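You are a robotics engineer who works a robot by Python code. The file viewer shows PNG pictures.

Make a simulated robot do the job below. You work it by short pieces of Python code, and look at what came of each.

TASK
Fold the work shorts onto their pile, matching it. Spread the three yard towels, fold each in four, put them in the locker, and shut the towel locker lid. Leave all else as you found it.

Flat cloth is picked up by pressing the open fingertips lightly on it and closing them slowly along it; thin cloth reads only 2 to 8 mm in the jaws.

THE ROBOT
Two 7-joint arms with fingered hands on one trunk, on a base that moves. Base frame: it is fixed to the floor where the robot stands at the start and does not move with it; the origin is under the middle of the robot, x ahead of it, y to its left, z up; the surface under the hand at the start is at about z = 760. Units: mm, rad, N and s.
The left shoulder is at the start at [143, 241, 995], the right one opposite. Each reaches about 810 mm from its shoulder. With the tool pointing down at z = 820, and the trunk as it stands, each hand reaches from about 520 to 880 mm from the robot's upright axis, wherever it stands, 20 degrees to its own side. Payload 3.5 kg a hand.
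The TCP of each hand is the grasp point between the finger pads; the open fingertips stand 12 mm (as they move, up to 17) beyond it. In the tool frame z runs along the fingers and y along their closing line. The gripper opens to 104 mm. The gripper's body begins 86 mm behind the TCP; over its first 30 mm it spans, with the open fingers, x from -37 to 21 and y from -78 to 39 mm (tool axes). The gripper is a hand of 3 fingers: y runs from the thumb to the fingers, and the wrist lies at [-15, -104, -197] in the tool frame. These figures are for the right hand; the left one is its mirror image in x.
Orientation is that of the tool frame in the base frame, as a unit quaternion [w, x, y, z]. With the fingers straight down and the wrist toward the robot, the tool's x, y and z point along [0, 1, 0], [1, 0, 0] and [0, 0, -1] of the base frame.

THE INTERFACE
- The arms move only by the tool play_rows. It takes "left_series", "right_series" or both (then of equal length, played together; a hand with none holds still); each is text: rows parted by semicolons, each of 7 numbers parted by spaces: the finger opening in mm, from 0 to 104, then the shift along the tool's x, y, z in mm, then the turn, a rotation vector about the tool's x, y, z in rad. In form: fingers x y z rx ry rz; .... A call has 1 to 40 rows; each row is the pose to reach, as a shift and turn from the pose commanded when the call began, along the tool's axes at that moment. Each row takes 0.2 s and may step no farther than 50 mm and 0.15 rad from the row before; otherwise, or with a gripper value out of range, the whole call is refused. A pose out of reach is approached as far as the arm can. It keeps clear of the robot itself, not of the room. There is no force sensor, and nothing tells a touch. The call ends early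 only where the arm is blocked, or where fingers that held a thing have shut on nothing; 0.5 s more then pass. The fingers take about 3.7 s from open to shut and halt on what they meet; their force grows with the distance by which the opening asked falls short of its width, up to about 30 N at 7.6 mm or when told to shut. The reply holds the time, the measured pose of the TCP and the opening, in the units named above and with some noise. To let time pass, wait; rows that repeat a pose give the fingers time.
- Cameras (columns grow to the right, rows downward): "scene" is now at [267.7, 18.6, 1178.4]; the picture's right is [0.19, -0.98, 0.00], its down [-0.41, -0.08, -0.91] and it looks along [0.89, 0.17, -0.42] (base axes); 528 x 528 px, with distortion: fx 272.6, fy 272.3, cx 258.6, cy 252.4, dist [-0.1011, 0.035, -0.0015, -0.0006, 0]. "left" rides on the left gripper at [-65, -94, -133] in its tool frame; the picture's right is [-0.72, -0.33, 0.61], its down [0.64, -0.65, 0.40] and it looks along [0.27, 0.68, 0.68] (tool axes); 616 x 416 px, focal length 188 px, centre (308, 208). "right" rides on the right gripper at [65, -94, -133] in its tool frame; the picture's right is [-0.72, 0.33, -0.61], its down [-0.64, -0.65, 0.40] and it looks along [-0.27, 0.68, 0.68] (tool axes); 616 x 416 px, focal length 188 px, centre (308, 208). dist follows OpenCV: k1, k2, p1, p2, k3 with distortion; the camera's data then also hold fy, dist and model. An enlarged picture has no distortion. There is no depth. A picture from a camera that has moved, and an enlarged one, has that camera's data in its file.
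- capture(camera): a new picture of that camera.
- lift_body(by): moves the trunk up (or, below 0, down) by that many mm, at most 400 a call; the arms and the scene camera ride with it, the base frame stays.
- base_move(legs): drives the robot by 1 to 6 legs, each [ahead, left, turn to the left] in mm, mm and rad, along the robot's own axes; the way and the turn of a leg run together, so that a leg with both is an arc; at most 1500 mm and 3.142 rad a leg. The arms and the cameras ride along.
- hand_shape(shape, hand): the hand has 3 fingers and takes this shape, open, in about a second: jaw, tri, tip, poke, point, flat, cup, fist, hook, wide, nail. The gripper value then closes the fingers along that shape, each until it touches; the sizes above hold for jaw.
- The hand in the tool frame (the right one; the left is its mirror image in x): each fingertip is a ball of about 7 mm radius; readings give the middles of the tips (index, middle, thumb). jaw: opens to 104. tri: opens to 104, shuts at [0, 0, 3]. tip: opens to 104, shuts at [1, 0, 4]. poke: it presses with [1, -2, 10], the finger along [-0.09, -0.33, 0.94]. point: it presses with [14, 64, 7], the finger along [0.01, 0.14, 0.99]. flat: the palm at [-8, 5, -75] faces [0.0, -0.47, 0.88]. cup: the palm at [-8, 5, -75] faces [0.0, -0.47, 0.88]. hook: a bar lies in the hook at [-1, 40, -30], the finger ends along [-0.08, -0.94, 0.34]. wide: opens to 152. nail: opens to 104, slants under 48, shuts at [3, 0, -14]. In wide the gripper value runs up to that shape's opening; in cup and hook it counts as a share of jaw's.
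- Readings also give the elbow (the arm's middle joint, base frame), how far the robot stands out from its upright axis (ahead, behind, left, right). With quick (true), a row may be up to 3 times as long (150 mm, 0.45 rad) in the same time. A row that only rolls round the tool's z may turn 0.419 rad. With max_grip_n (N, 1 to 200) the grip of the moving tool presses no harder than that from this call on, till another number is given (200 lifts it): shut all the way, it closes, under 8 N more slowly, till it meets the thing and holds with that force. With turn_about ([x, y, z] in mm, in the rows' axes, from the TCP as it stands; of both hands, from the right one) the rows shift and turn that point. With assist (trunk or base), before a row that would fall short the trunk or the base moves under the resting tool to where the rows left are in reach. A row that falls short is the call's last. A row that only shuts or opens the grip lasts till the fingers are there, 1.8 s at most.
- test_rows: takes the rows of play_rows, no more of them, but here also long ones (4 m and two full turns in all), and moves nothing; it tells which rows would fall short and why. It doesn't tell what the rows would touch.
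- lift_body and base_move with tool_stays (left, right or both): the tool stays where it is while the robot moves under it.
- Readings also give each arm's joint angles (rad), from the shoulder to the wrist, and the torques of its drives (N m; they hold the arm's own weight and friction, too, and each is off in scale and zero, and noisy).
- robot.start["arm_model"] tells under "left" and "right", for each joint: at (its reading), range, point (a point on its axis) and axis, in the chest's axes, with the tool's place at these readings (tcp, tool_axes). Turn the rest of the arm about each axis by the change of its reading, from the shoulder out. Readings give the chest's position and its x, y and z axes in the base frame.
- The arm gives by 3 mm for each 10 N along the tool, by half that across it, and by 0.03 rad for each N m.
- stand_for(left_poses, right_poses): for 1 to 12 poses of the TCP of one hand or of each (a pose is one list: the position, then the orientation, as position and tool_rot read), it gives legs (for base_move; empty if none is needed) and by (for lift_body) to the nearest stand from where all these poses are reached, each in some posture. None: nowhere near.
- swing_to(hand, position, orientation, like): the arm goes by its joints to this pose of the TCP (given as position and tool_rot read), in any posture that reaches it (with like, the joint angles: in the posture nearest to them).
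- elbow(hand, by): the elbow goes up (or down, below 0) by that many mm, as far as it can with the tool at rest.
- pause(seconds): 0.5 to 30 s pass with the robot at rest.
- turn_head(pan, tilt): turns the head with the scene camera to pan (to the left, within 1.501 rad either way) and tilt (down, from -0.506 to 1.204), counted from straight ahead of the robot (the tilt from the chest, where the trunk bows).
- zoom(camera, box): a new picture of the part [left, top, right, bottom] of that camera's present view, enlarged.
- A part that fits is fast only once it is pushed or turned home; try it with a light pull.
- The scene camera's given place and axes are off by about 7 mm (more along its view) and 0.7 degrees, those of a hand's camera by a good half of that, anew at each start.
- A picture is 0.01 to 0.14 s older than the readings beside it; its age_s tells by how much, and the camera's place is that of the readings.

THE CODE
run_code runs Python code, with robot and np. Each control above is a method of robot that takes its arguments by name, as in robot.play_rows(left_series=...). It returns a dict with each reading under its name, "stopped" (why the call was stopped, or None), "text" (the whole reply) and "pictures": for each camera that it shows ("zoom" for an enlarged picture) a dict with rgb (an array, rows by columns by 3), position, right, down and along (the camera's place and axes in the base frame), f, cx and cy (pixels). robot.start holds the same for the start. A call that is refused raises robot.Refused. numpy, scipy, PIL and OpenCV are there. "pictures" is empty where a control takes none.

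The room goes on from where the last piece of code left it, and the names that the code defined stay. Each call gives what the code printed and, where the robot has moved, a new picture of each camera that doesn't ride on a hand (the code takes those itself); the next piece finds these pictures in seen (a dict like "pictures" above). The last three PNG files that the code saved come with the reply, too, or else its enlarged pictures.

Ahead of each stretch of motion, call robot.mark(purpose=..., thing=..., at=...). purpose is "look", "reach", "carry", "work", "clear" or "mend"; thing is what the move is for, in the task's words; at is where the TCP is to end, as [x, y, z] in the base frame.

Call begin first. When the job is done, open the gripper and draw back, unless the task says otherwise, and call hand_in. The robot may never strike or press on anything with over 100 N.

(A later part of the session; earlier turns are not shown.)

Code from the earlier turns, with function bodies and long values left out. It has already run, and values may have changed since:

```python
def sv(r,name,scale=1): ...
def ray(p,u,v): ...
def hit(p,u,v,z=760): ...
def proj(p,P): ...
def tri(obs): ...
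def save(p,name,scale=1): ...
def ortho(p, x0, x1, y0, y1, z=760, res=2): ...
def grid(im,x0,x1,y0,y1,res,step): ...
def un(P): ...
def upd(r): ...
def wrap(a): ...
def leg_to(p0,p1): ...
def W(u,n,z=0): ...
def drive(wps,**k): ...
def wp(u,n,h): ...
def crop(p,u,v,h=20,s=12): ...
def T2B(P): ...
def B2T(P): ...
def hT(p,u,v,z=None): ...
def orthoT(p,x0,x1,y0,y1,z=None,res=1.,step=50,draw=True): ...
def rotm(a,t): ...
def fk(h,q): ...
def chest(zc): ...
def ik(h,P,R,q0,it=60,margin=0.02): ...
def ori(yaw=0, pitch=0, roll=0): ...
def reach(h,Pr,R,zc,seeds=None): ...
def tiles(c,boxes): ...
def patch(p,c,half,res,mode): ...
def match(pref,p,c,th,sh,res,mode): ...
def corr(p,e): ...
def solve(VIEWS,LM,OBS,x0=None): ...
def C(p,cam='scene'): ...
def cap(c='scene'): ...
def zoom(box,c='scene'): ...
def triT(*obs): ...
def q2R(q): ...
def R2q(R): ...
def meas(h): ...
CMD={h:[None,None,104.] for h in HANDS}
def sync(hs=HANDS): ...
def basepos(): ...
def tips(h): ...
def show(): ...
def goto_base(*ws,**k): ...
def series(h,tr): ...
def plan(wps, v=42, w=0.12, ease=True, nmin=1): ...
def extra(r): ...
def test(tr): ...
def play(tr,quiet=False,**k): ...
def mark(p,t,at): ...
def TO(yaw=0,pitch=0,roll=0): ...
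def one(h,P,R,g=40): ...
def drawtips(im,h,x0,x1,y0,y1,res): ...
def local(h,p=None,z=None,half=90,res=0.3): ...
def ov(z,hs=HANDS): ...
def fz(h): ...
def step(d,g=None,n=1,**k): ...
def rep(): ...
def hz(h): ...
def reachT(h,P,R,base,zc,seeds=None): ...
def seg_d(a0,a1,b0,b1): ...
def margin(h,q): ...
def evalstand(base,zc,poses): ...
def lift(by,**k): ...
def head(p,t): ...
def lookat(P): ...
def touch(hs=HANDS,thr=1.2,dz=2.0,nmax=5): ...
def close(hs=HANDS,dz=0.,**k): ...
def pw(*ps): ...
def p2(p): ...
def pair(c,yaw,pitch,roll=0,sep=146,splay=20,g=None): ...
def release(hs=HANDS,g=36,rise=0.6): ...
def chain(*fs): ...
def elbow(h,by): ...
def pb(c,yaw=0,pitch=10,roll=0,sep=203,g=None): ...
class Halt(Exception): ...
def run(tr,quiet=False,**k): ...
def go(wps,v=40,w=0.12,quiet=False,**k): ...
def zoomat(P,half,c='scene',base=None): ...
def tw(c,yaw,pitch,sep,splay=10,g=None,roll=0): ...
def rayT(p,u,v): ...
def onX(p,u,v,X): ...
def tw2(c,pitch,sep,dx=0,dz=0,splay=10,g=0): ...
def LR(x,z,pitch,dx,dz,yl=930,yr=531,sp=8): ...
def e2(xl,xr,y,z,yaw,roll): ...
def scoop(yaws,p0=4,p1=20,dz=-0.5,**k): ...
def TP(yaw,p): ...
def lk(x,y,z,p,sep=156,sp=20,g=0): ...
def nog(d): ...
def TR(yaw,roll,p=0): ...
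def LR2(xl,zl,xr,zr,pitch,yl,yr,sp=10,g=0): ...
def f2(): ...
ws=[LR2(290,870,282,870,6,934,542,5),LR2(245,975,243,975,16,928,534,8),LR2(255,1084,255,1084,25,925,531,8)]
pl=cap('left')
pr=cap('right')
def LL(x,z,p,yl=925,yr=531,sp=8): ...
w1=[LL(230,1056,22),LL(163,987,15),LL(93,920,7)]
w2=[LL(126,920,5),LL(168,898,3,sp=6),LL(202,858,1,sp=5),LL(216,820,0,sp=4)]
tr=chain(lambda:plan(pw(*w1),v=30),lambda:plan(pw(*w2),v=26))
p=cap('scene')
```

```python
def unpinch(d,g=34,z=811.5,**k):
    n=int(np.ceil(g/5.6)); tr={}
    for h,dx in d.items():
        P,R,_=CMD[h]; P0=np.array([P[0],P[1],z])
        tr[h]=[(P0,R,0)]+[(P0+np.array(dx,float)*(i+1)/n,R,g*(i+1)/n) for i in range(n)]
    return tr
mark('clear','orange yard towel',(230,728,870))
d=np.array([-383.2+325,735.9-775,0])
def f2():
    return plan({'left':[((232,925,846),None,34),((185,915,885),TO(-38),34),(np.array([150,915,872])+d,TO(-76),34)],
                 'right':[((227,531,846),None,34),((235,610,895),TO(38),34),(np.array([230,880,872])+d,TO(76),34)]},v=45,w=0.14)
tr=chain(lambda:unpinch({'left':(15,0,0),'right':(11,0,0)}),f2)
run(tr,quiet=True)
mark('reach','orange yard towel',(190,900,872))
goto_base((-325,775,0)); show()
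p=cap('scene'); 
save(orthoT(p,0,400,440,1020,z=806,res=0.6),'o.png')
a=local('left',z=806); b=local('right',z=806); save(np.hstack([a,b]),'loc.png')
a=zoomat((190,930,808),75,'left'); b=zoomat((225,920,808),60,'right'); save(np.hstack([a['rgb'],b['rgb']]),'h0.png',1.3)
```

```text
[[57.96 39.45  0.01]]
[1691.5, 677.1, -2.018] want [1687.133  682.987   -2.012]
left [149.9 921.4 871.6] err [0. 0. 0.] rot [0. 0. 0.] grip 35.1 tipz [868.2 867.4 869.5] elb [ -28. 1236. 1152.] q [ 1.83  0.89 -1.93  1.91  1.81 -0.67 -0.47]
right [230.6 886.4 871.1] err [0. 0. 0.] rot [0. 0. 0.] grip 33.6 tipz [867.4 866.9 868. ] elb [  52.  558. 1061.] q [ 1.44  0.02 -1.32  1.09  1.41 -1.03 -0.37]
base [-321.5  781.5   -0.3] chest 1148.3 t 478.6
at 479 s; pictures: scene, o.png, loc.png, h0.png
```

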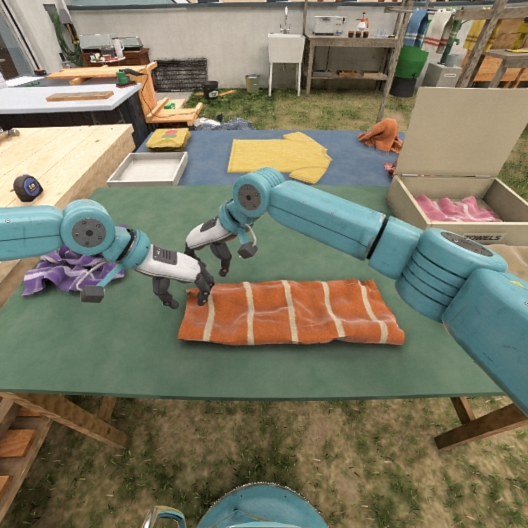

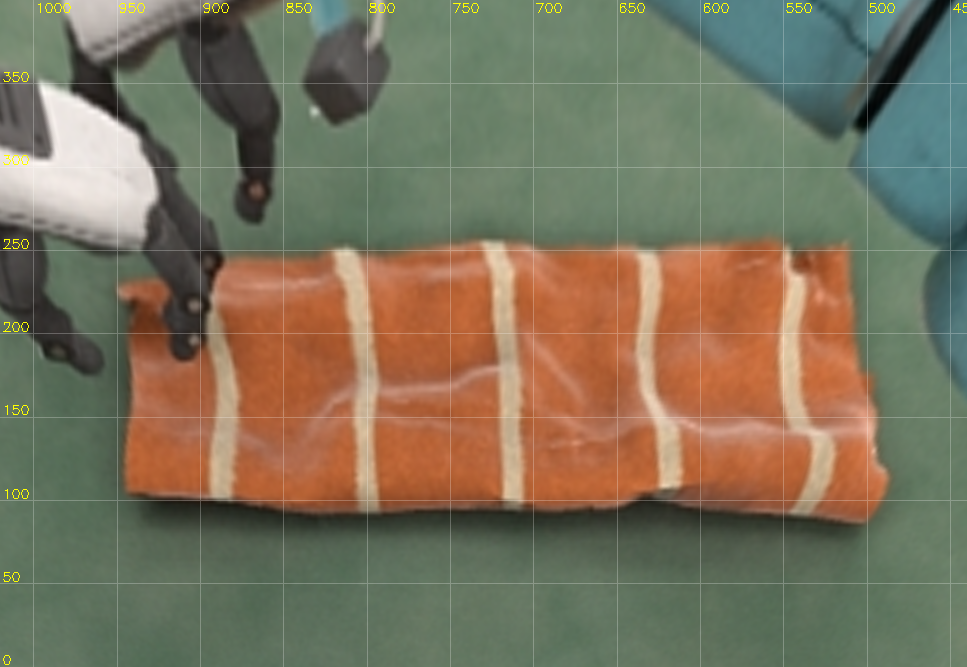

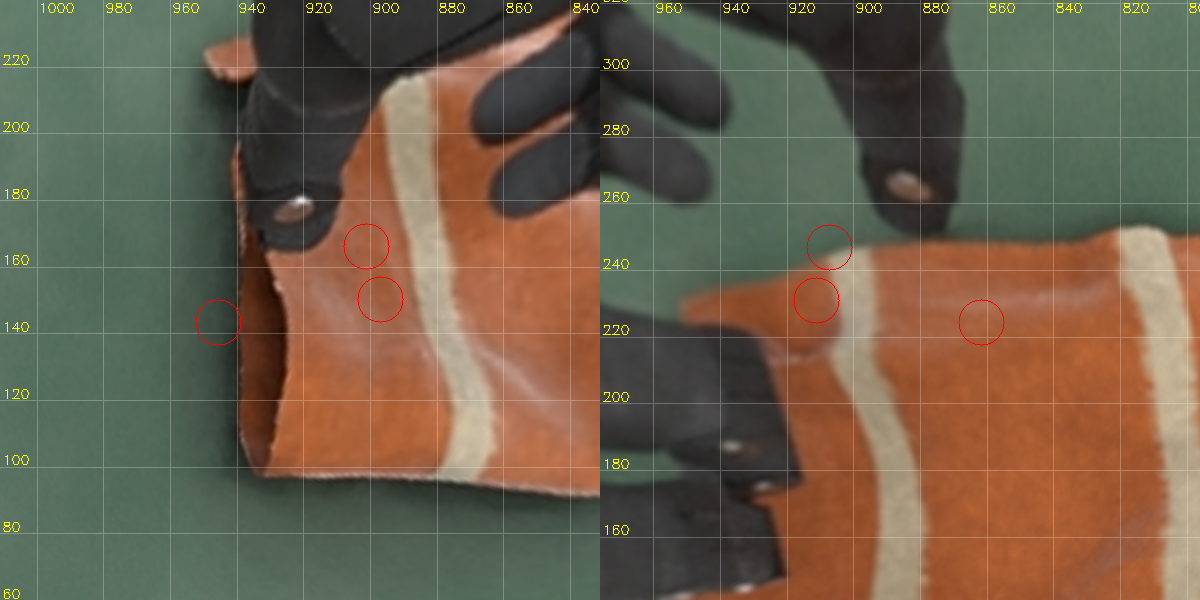

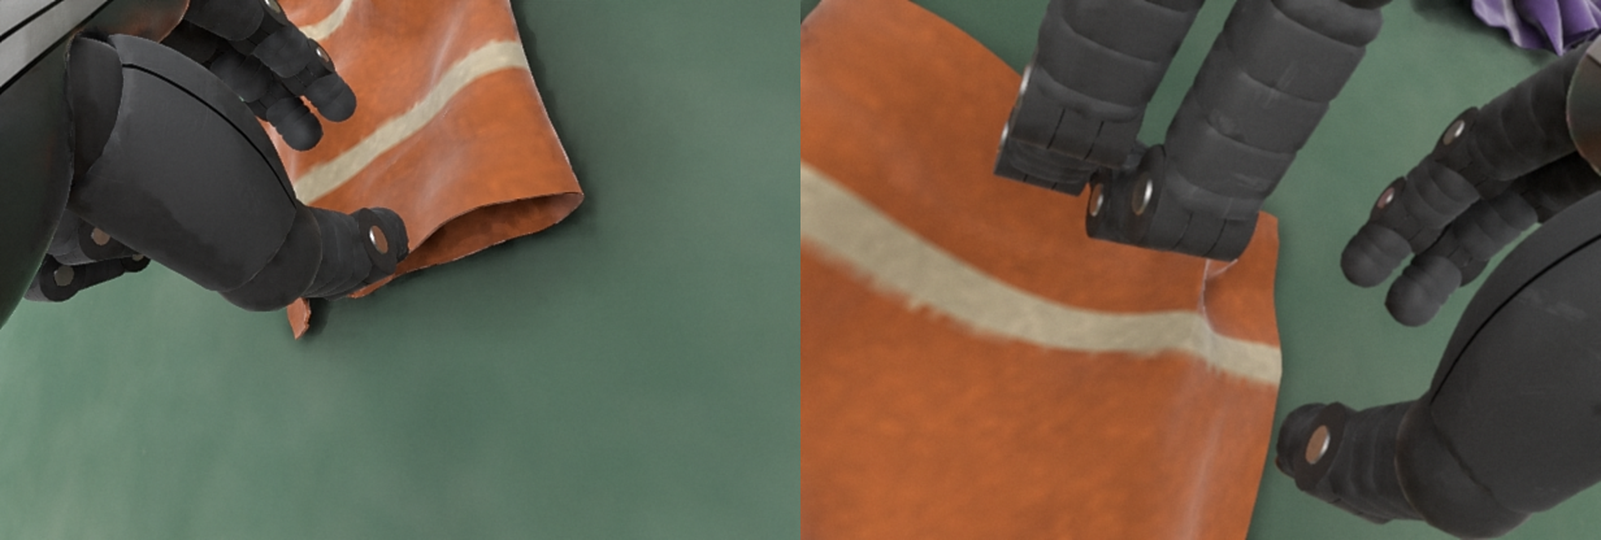

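```python
a=zoomat((205,938,806),32,'left'); save(a,'za.png',2)
b=zoomat((190,505,808),70,'scene'); save(b,'zb.png',2)
c=zoomat((200,935,808),50,'scene'); save(c,'zc.png',2)
```

```text
at 479 s; pictures: za.png, zb.png, zc.png
```

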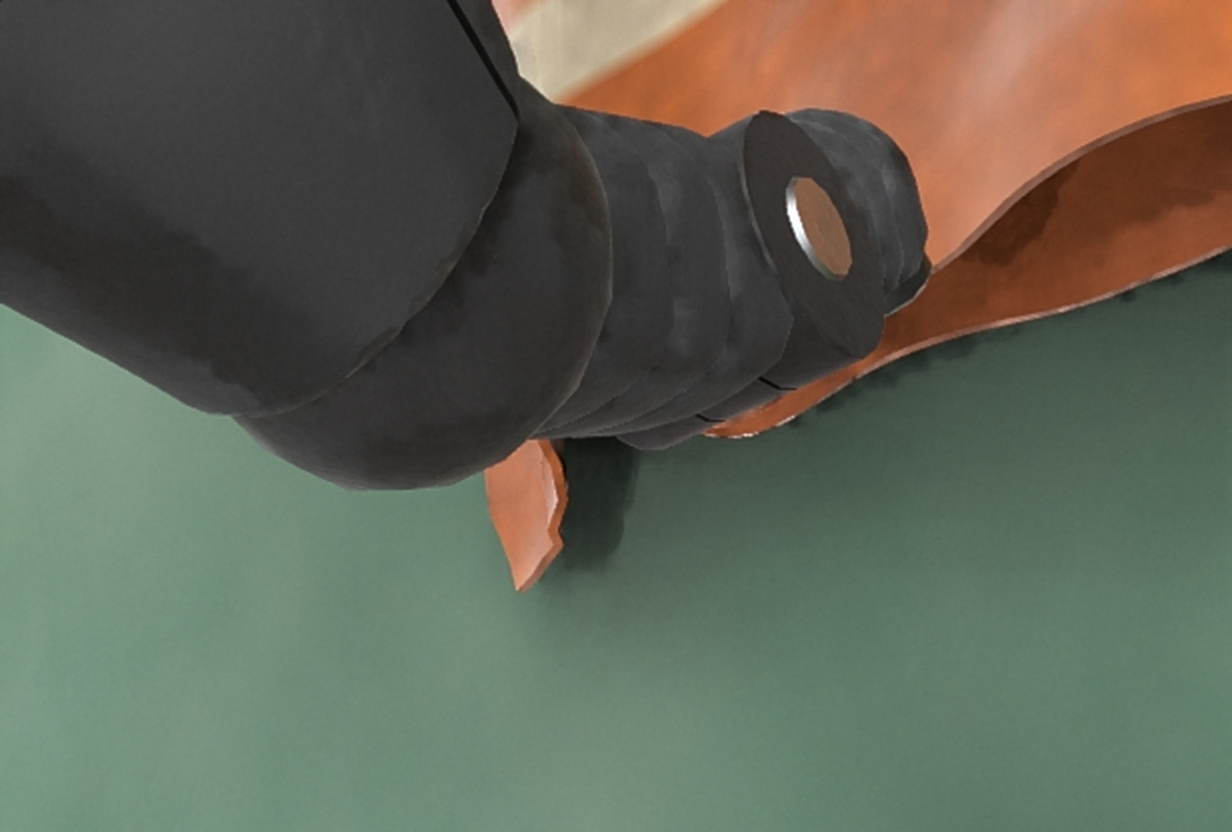

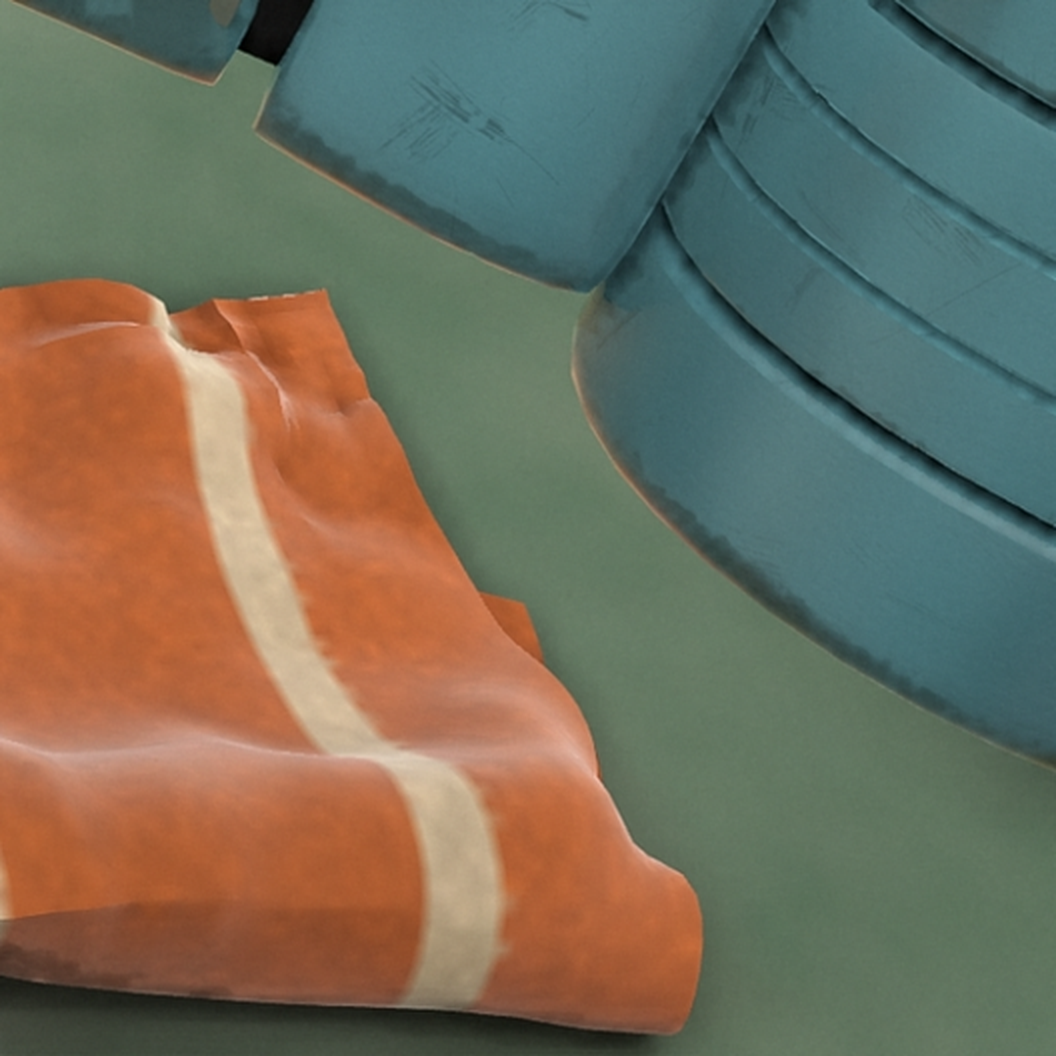

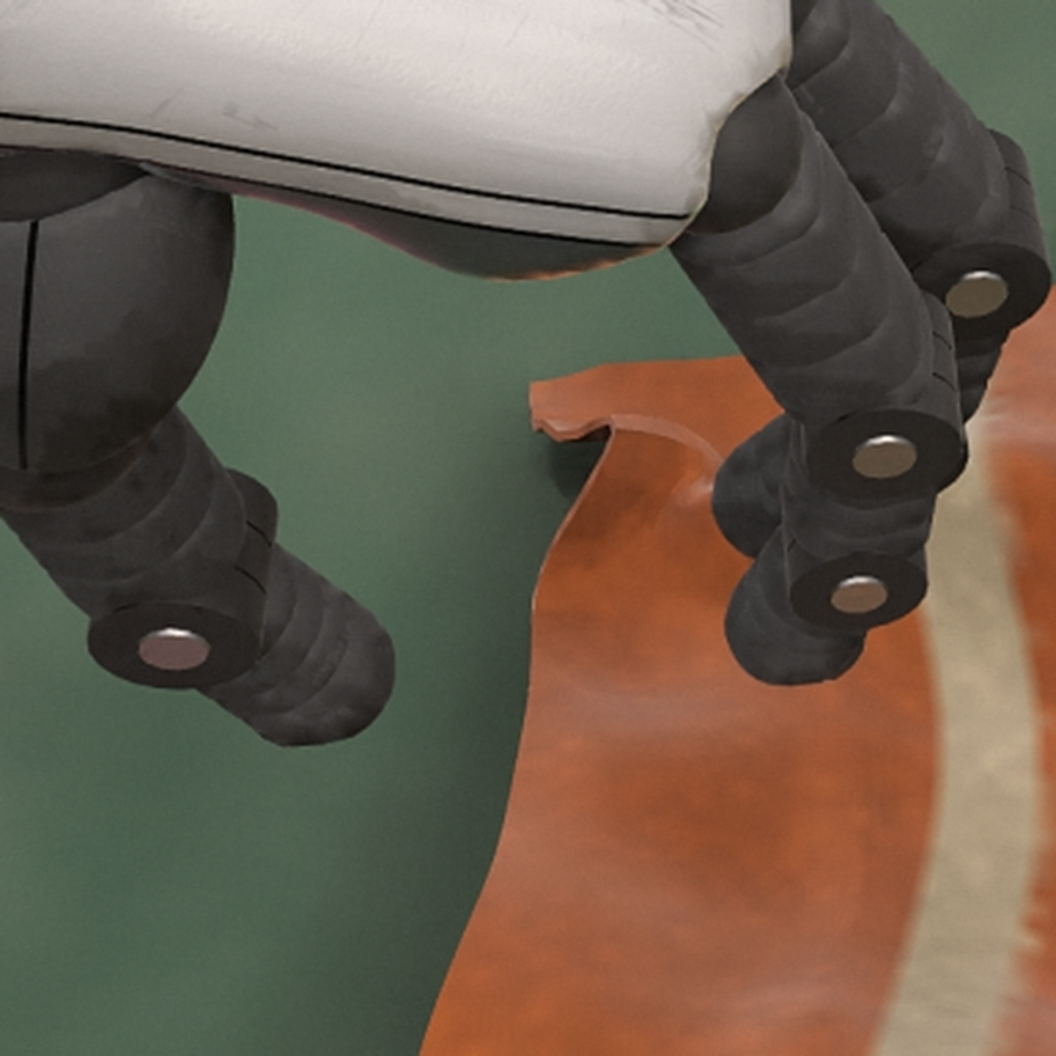

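```python
print(evalstand((-321.5,781.5,-0.3),1148,[nog(LR2(100,920,100,920,0,915,535,5)),nog(LR2(80,900,80,900,0,915,535,5)),nog(LR2(300,1085,300,1085,25,915,535,8)),nog(LR2(140,920,140,920,6,915,535,8))]))
mark('mend','orange yard towel: first fold',(222,725,850))
go({'left':[((175,930,880),TO(-40),28),((218,916,852),TP(-4,0),22)],'right':[((240,720,895),TO(38),30),((224,536,852),TP(4,0),30)]},v=45,w=0.14)
a=local('left',z=804); b=local('right',z=804); save(np.hstack([a,b]),'loc.png')
a=zoomat((215,925,808),45,'left'); b=zoomat((210,520,808),55,'right'); save(np.hstack([a['rgb'],b['rgb']]),'h0.png',1.3)
```

```text
['Xr', 'Xlr', '0.55,e2.0/0.53,e2.0 d438', '0.10,e2.4/0.08,e2.4 d439']
left [217.3 915.5 852.4] err [-0.7 -0.5  0.4] rot [-0.1  0.1 -0.1] grip 22.8 tipz [848.8 848.  849.7] elb [  14. 1186. 1131.] q [ 1.73  0.68 -1.87  1.95  0.76 -1.13  1.46]
right [223.  535.  852.2] err [-1.  -1.   0.2] rot [ 0.1 -0.1  0.3] grip 27.9 tipz [848.5 848.8 849.3] elb [ -67.  303. 1061.] q [ 1.25  0.97 -1.27  1.96  0.75 -1.16  0.98]
base [-321.3  781.7   -0.3] chest 1149.1 t 482.1
at 482 s; pictures: scene, loc.png, h0.png
```

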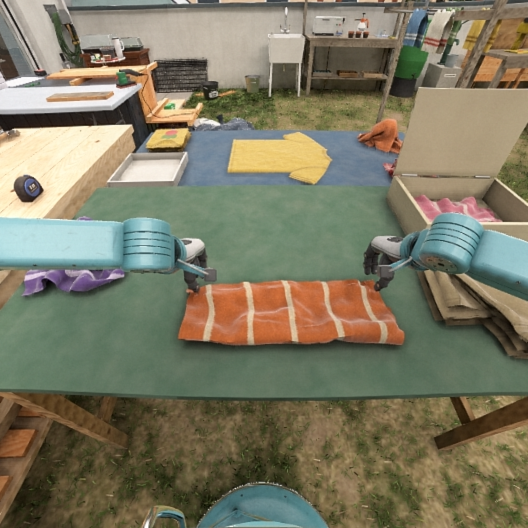

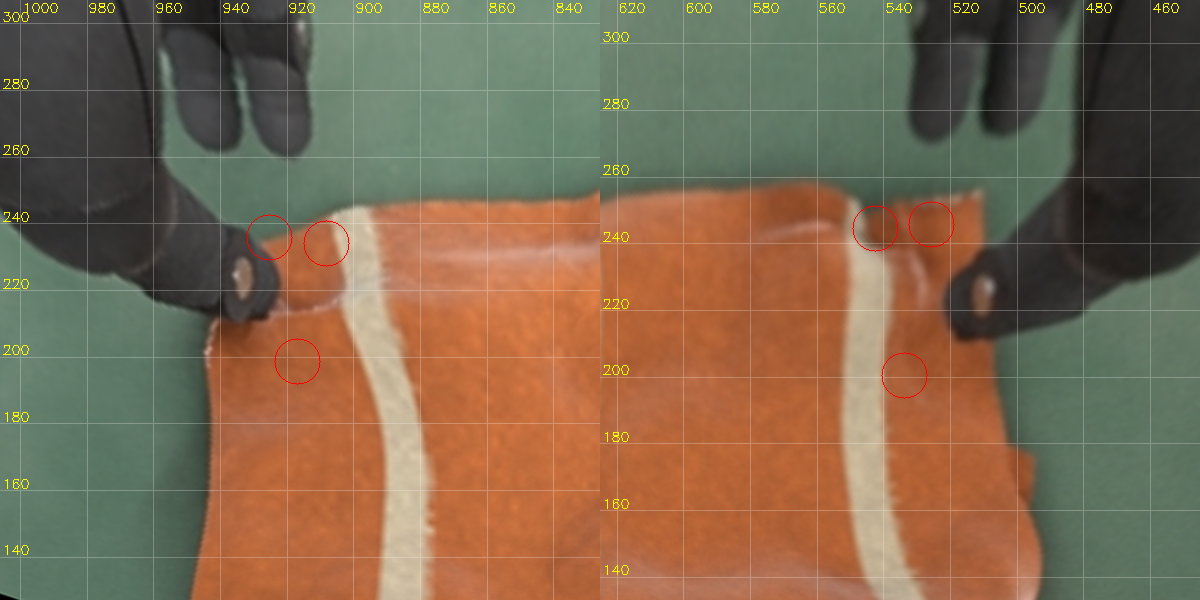

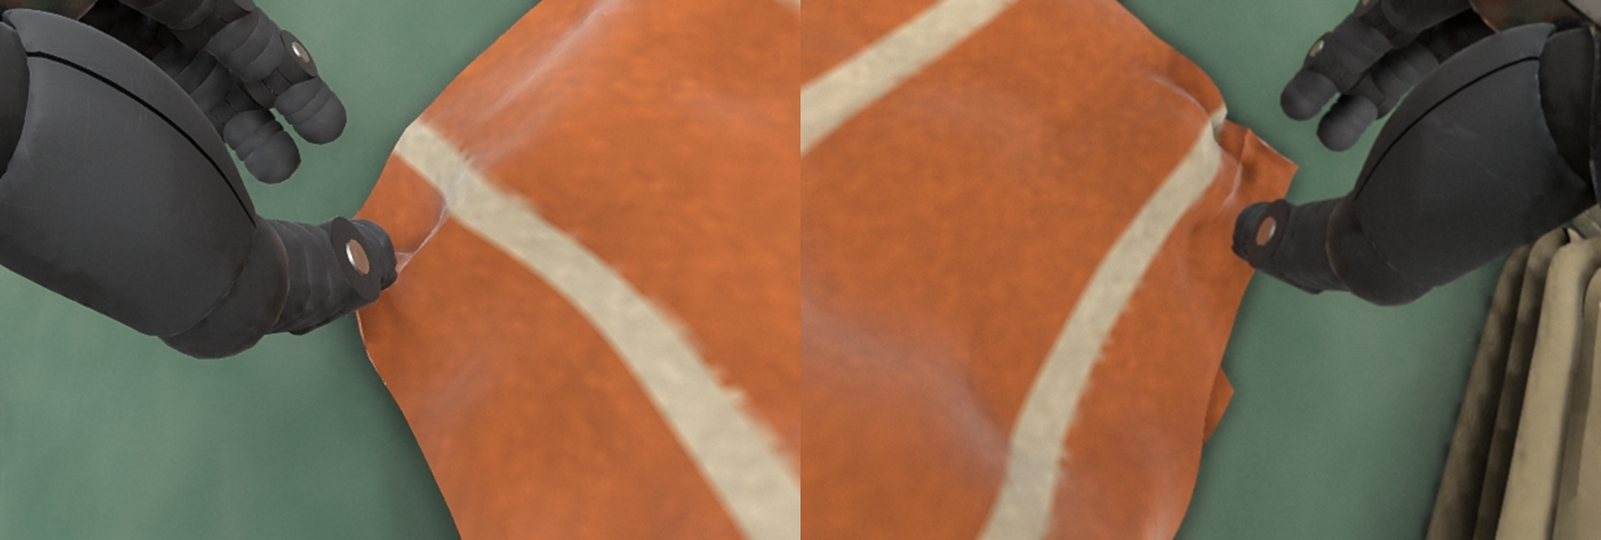

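```python
lift(55,tool_stays='both')
go({'left':[((215.5,914,809.5),TP(-4,0),23)],'right':[((222,535,809.3),TP(4,0),30)]},v=22,quiet=True); rep()
close(quiet=True); rep()
ws=[LR2(196,866,200,868,0,915,534,5),LR2(150,908,150,914,0,915,533,5),LR2(100,922,96,928,0,915,533,5)]
go(pw(*ws),v=26)
p=cap('scene'); 
save(orthoT(p,0,400,440,1020,z=803,res=0.6),'o.png')
save(zoomat((170,728,850),230),'z.png',2)
```

```text
l cmd 809.5 z 813.1 err [-0.  -0.6  3.6] g 23.1 tq [9.5 0.  0.1] | r cmd 809.3 z 813.4 err [-0.2  0.7  4.1] g 28.2 tq [7.3 1.2 0.1]
l cmd 809.5 z 811.8 err [-0.1 -0.8  2.3] g 6.6 tq [10.3  0.1 -0.3] | r cmd 809.3 z 811.5 err [0.  0.1 2.2] g 4.8 tq [ 8.   2.  -0.1]
left [ 99.1 914.8 922.7] err [-0.9 -0.2  0.7] rot [-0.2 -0.3  0.4] grip 5.7 tipz [919.9 921.  920.9] elb [ -19. 1208. 1193.] q [ 1.71  0.77 -1.92  2.36  0.66 -1.36  1.7 ]
right [ 95.5 533.5 929.1] err [-0.5  0.5  1.1] rot [-0.3  0.3 -0.2] grip 0.6 tipz [925.  927.3 928.7] elb [-139.  265. 1138.] q [ 1.14  1.21 -1.27  2.41  0.69 -1.29  1.18]
base [-321.3  781.7   -0.3] chest 1202.8 t 489.7
at 490 s; pictures: scene, o.png, z.png
```

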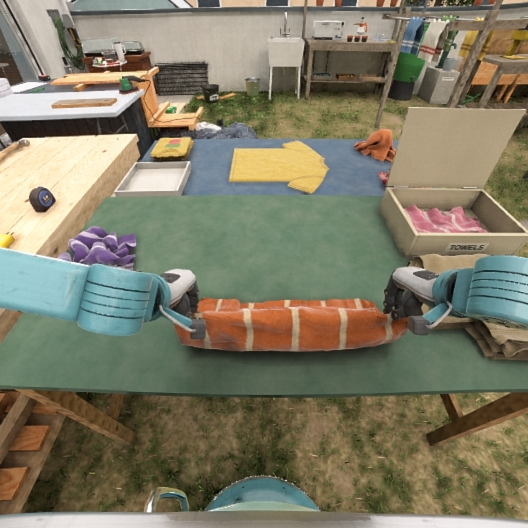

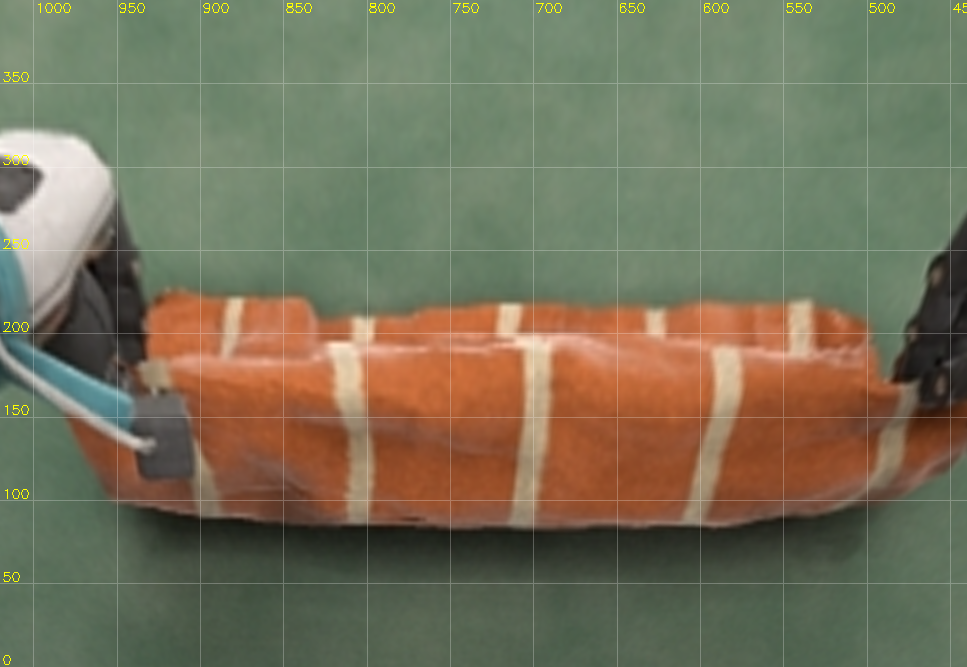

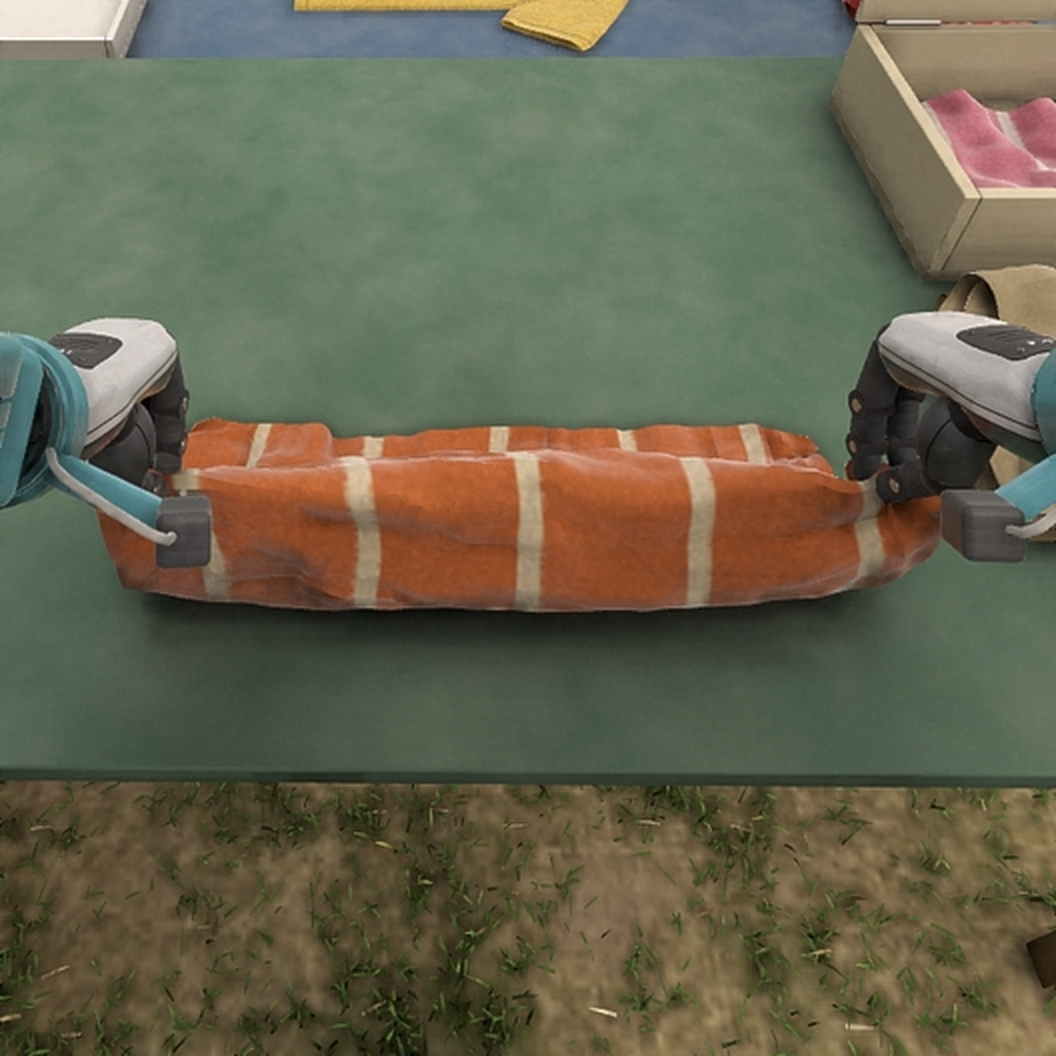

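```python
w1=[LR2(70,900,64,903,-14,915,533,5)]
w2=[LR2(103,903,100,906,-10,915,533,5),LR2(146,884,146,887,-5,915,533,5),LR2(174,852,176,853,-2,915,533,5),LR2(185,824,187,824,0,915,533,4)]
tr=chain(lambda:plan(pw(*w1),v=18),lambda:plan(pw(*w2),v=24))
run(tr)
p=cap('scene'); 
save(orthoT(p,0,400,440,1020,z=805,res=0.6),'o.png')
save(zoomat((160,728,810),230),'z.png',2)
```

```text
left [185. 915. 825.] err [-0. -0.  1.] rot [ 0.1 -0.3 -0.1] grip 5.4 tipz [822.1 823.4 823.2] elb [  -2. 1175. 1142.] q [ 1.52  0.63 -1.96  1.88  0.53 -1.06  1.6 ]
right [186.4 533.4 824.8] err [-0.6  0.4  0.8] rot [-0.2 -0.1 -0.3] grip 0.6 tipz [820.8 822.7 823.9] elb [ -96.  308. 1085.] q [ 1.04  0.96 -1.35  1.9   0.53 -1.02  1.09]
base [-321.3  781.7   -0.3] chest 1203.3 t 493.3
at 493 s; pictures: scene, o.png, z.png
```

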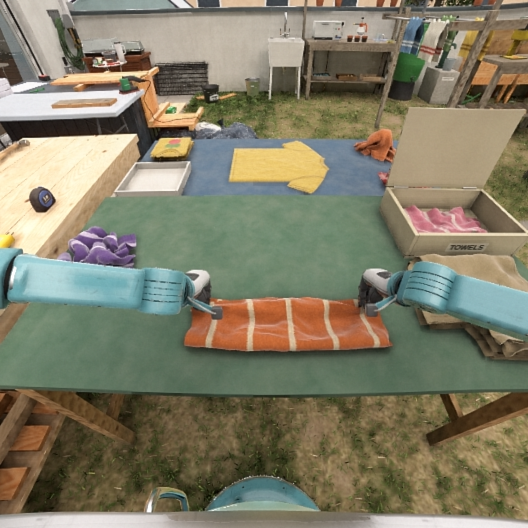

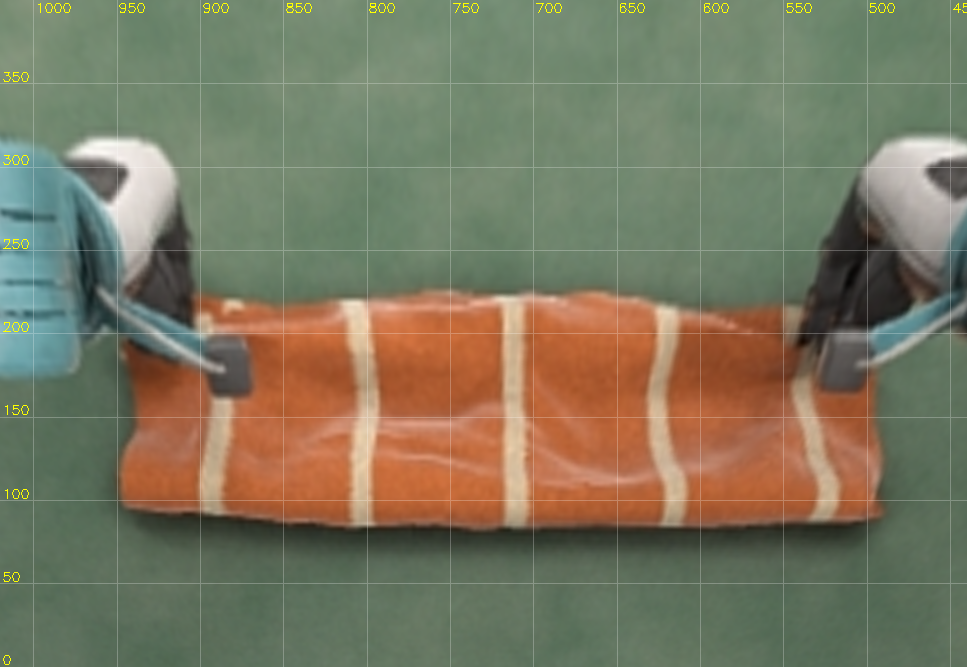

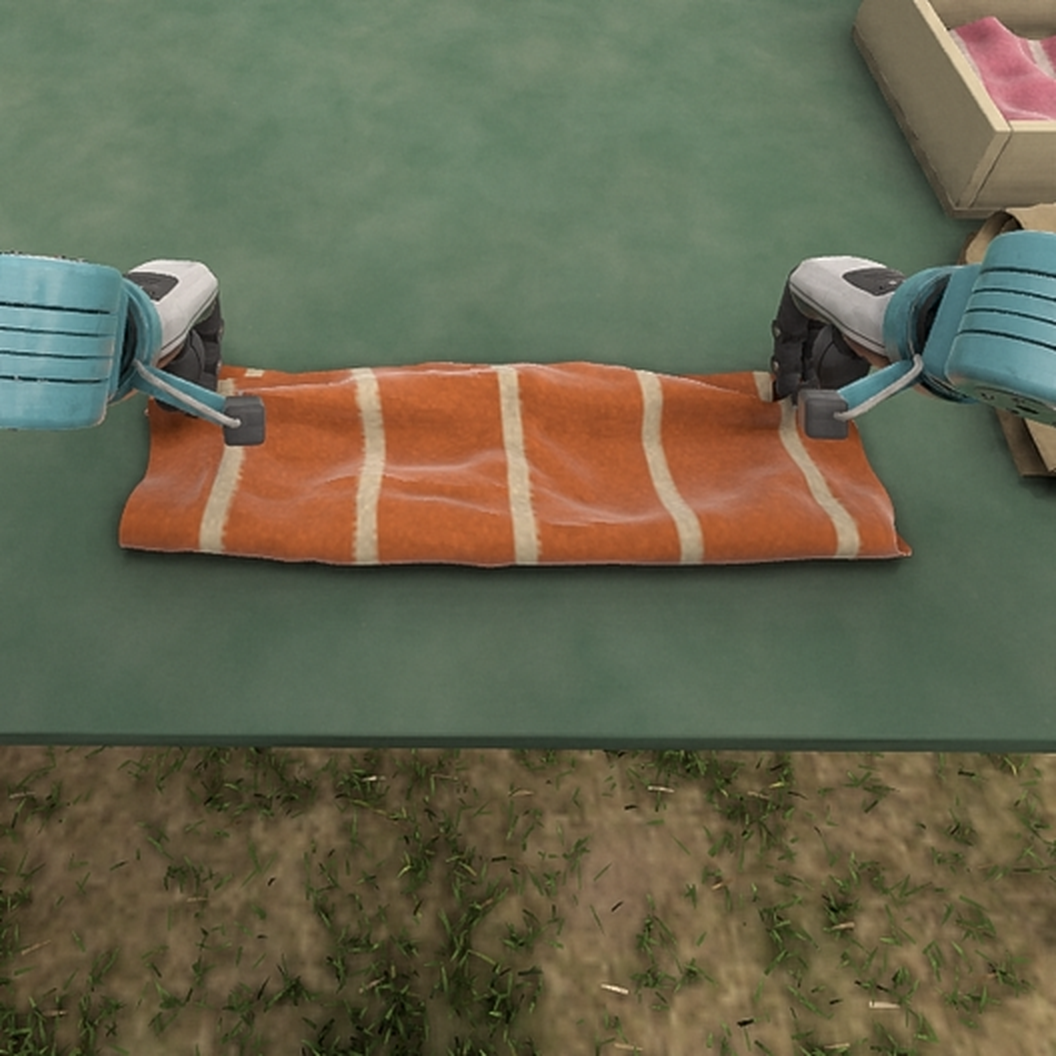

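```python
print(evalstand((-321.3,781.7,-0.3),1203,[e2(116,198,901,810,80,0),e2(116,198,770,990,76,5)]),evalstand((-321,675,0),1203,[e2(114,196,540,824,74,20)]))
mark('clear','orange yard towel',(200,725,870))
def f2():
    return plan({'left':[((197,915,846),None,32),((150,912,880),TP(-40,0),32),((117,903,858),TP(-80,0),32)],
                 'right':[((193,533,846),None,32),((205,660,892),TP(42,0),32),((199,896,858),TP(80,0),32)]},v=45,w=0.14)
tr=chain(lambda:unpinch({'left':(12,0,0),'right':(7,0,0)},g=32,z=812),f2)
run(tr)
p=cap('scene'); 
save(orthoT(p,0,400,440,1020,z=806,res=0.6),'o.png')
a=local('left',z=806); b=local('right',z=806); save(np.hstack([a,b]),'loc.png')
a=zoomat((160,930,808),75,'left'); b=zoomat((195,920,808),60,'right'); save(np.hstack([a['rgb'],b['rgb']]),'h0.png',1.3)
```

```text
['0.73,e1.8/0.33,e0.9 d226', '0.64,e1.9/0.84,e1.6 d225'] ['0.23,e1.2/0.95,e1.3 d224']
left [116.  902.5 858.2] err [-1.  -0.5  0.2] rot [-0.1 -0.4  0. ] grip 32.1 tipz [853.9 854.8 855.3] elb [ -23. 1213. 1191.] q [ 1.72  0.78 -2.1   1.85  1.81 -0.48 -0.57]
right [199.6 896.2 858.3] err [0.6 0.2 0.3] rot [-0.3  0.  -0.3] grip 30.9 tipz [854.1 854.  855.4] elb [  24.  573. 1089.] q [ 1.31 -0.03 -1.41  0.99  1.44 -0.91 -0.5 ]
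base [-321.3  781.7   -0.3] chest 1202.9 t 497.8
at 498 s; pictures: scene, o.png, loc.png, h0.png
```

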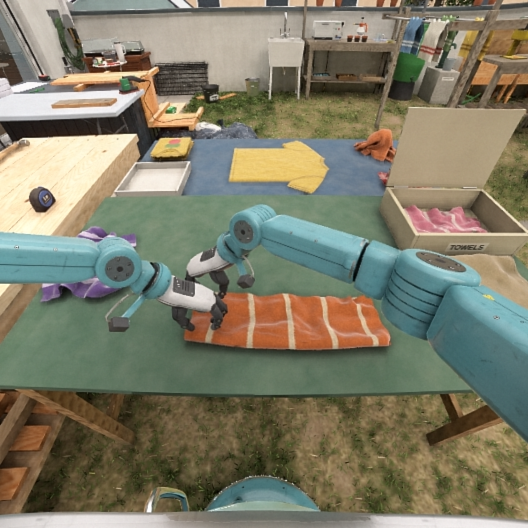

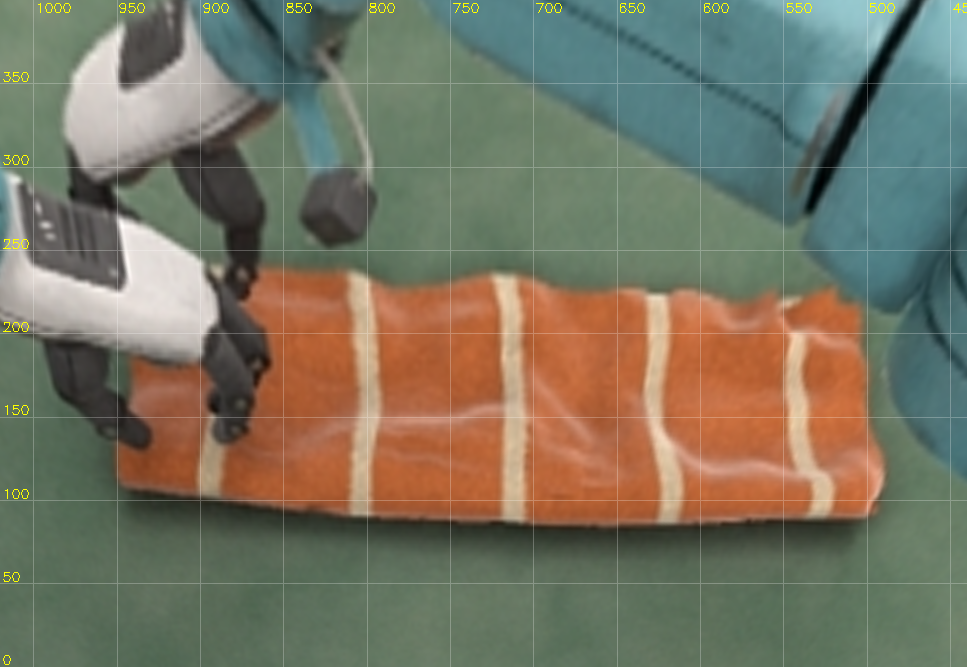

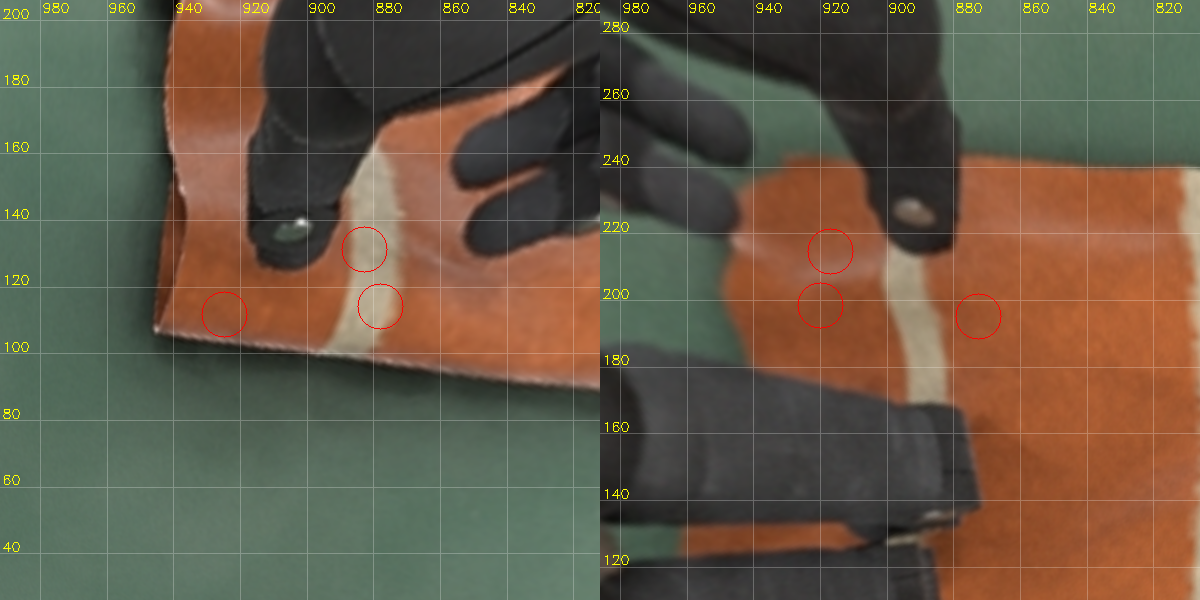

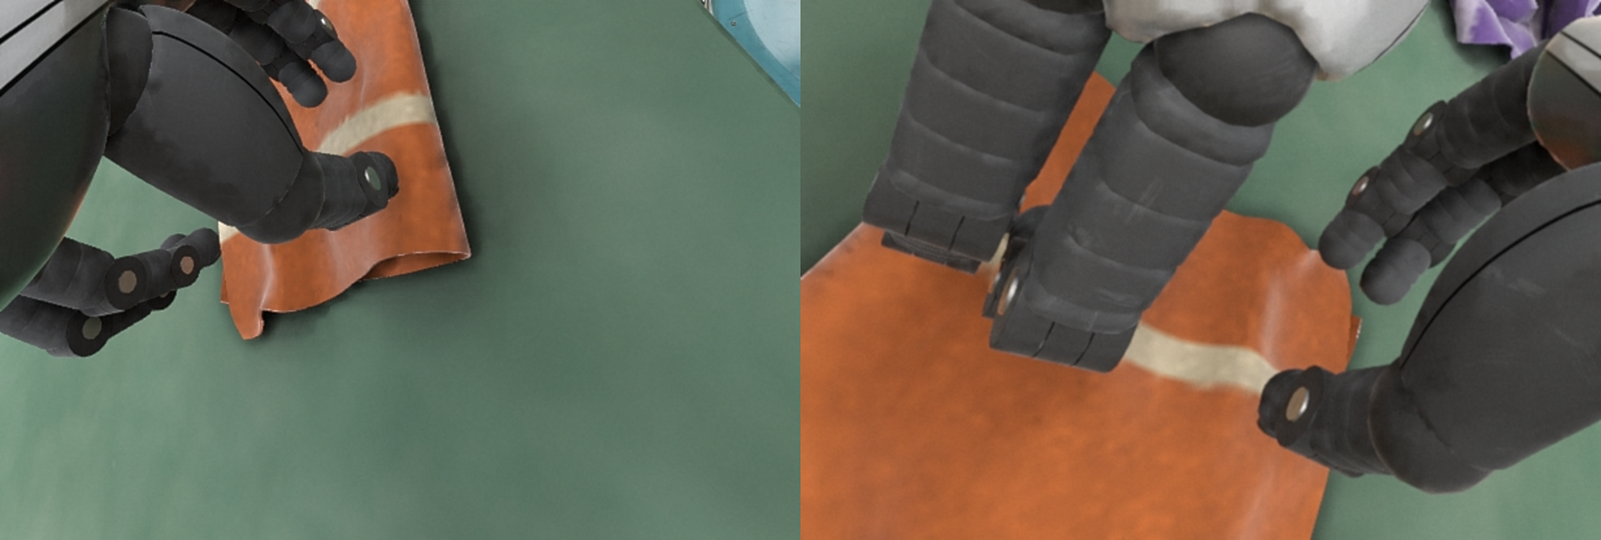

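```python
mark('reach','orange yard towel',(171,899,809.5))
go({'left':[((128,901,835),TP(-83,0),34),((129,901,809.5),TP(-83,0),34)],'right':[((211,895,835),TP(83,0),34),((212,895,809.5),TP(83,0),34)]},v=24,quiet=True); rep()
close(); print(tips('left').round(1),tips('right').round(1))
zl=hz('left'); zr=hz('right'); save(np.hstack([zl['rgb'],zr['rgb']]),'h0.png',1.3)
p=cap('scene'); save(orthoT(p,0,400,440,1020,z=806,res=0.6),'o.png')
```

```text
l cmd 809.5 z 813.0 err [ 0.1 -1.5  3.5] g 35.1 tq [9.4 0.1 0.3] | r cmd 809.5 z 813.4 err [1.5 0.6 3.9] g 33.6 tq [9.8 1.8 0.3]
left [129.  899.9 812. ] err [-0.  -1.1  2.5] rot [-0.2 -0.3  0.3] grip 7.2 tipz [809.3 809.3 811.3] elb [ -16. 1197. 1152.] q [ 1.55  0.72 -2.02  1.68  1.9  -0.49 -0.8 ]
right [214.1 895.7 813.1] err [2.1 0.7 3.6] rot [ 0.1 -0.1 -0.3] grip 6.3 tipz [810.7 809.7 812. ] elb [  12.  612. 1079.] q [ 1.26 -0.16 -1.4   0.65  1.6  -0.87 -0.85]
base [-321.3  781.7   -0.3] chest 1203.5 t 501.9
[[124.  889.6 809.3]
 [142.2 892.3 809.3]
 [128.6 905.9 811.3]] [[207.5 905.9 810.7]
 [225.8 904.  809.7]
 [212.5 890.7 812. ]]
at 502 s; pictures: scene, h0.png, o.png
```

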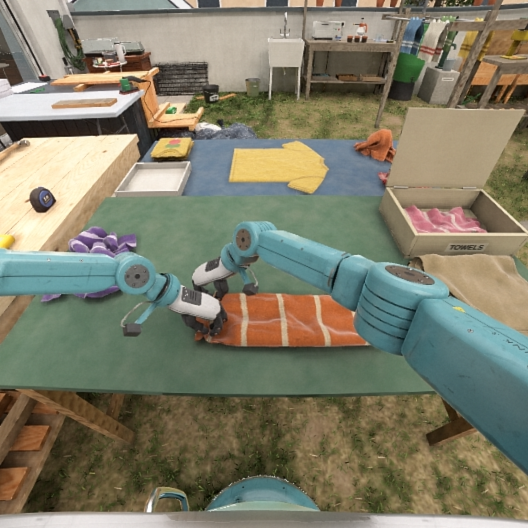

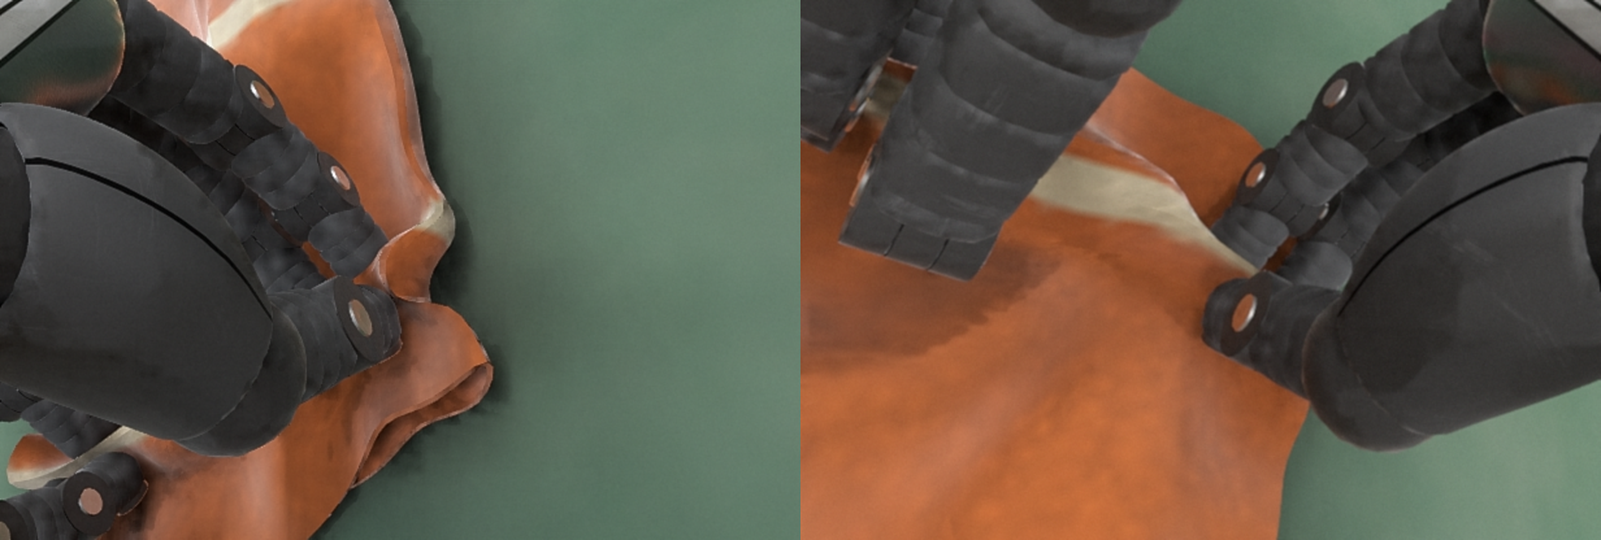

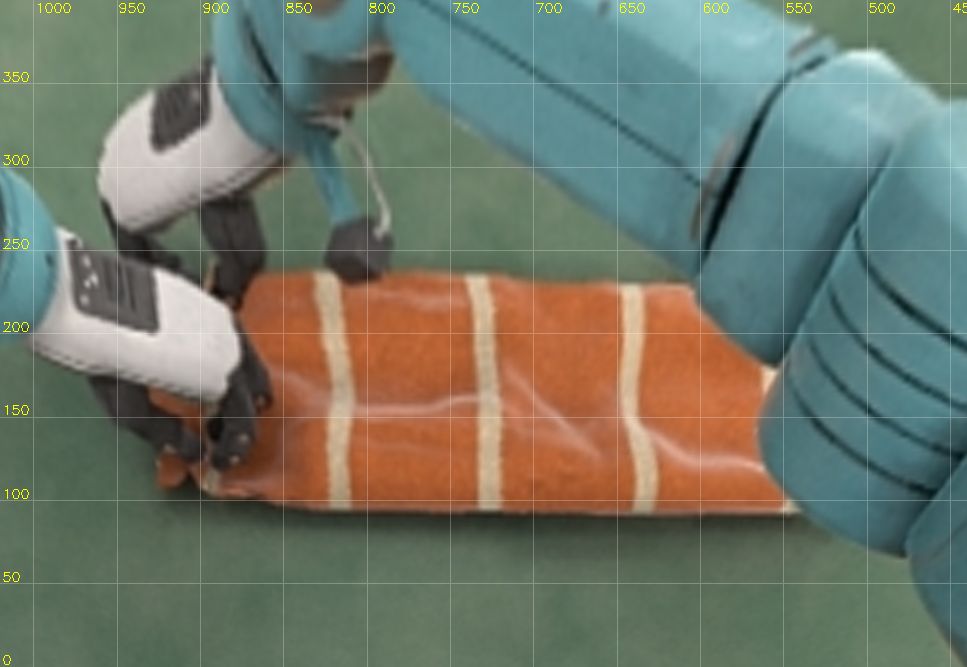

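```python
CMD['left'][0]=np.array([129,900,812.]); CMD['right'][0]=np.array([213,895.5,812.])
mark('work','orange yard towel: second fold',(167,768,975))
L=[((129,888,856),TO(-82,0,0),0),((127,838,928),TO(-78,0,2),0),((125,768,976),TO(-76,0,6),0)]
R=[((212,884,856),TO(82,0,0),0),((210,835,927),TO(78,0,2),0),((208,766,974),TO(76,0,6),0)]
go({'left':L,'right':R},v=32)
p=cap('scene'); save(zoomat((170,700,880),190),'z.png',2)
pl=cap('left'); save(pl,'l.png',2)
```

```text
left [124.5 768.5 974.4] err [-0.5  0.5 -1.6] rot [ 0.  -0.2  0.3] grip 2.7 tipz [968.8 970.6 973.4] elb [  25. 1096. 1286.] q [ 2.04  0.35 -2.05  1.81  1.77 -0.62  0.04]
right [207.8 765.7 971.7] err [-0.2 -0.3 -2.3] rot [-0.1  0.1 -0.2] grip 5.1 tipz [968.5 969.9 970.7] elb [  18.  427. 1133.] q [ 1.44  0.46 -1.31  1.49  1.62 -1.   -0.41]
base [-321.3  781.7   -0.3] chest 1202.9 t 504.3
at 504 s; pictures: scene, z.png, l.png
```

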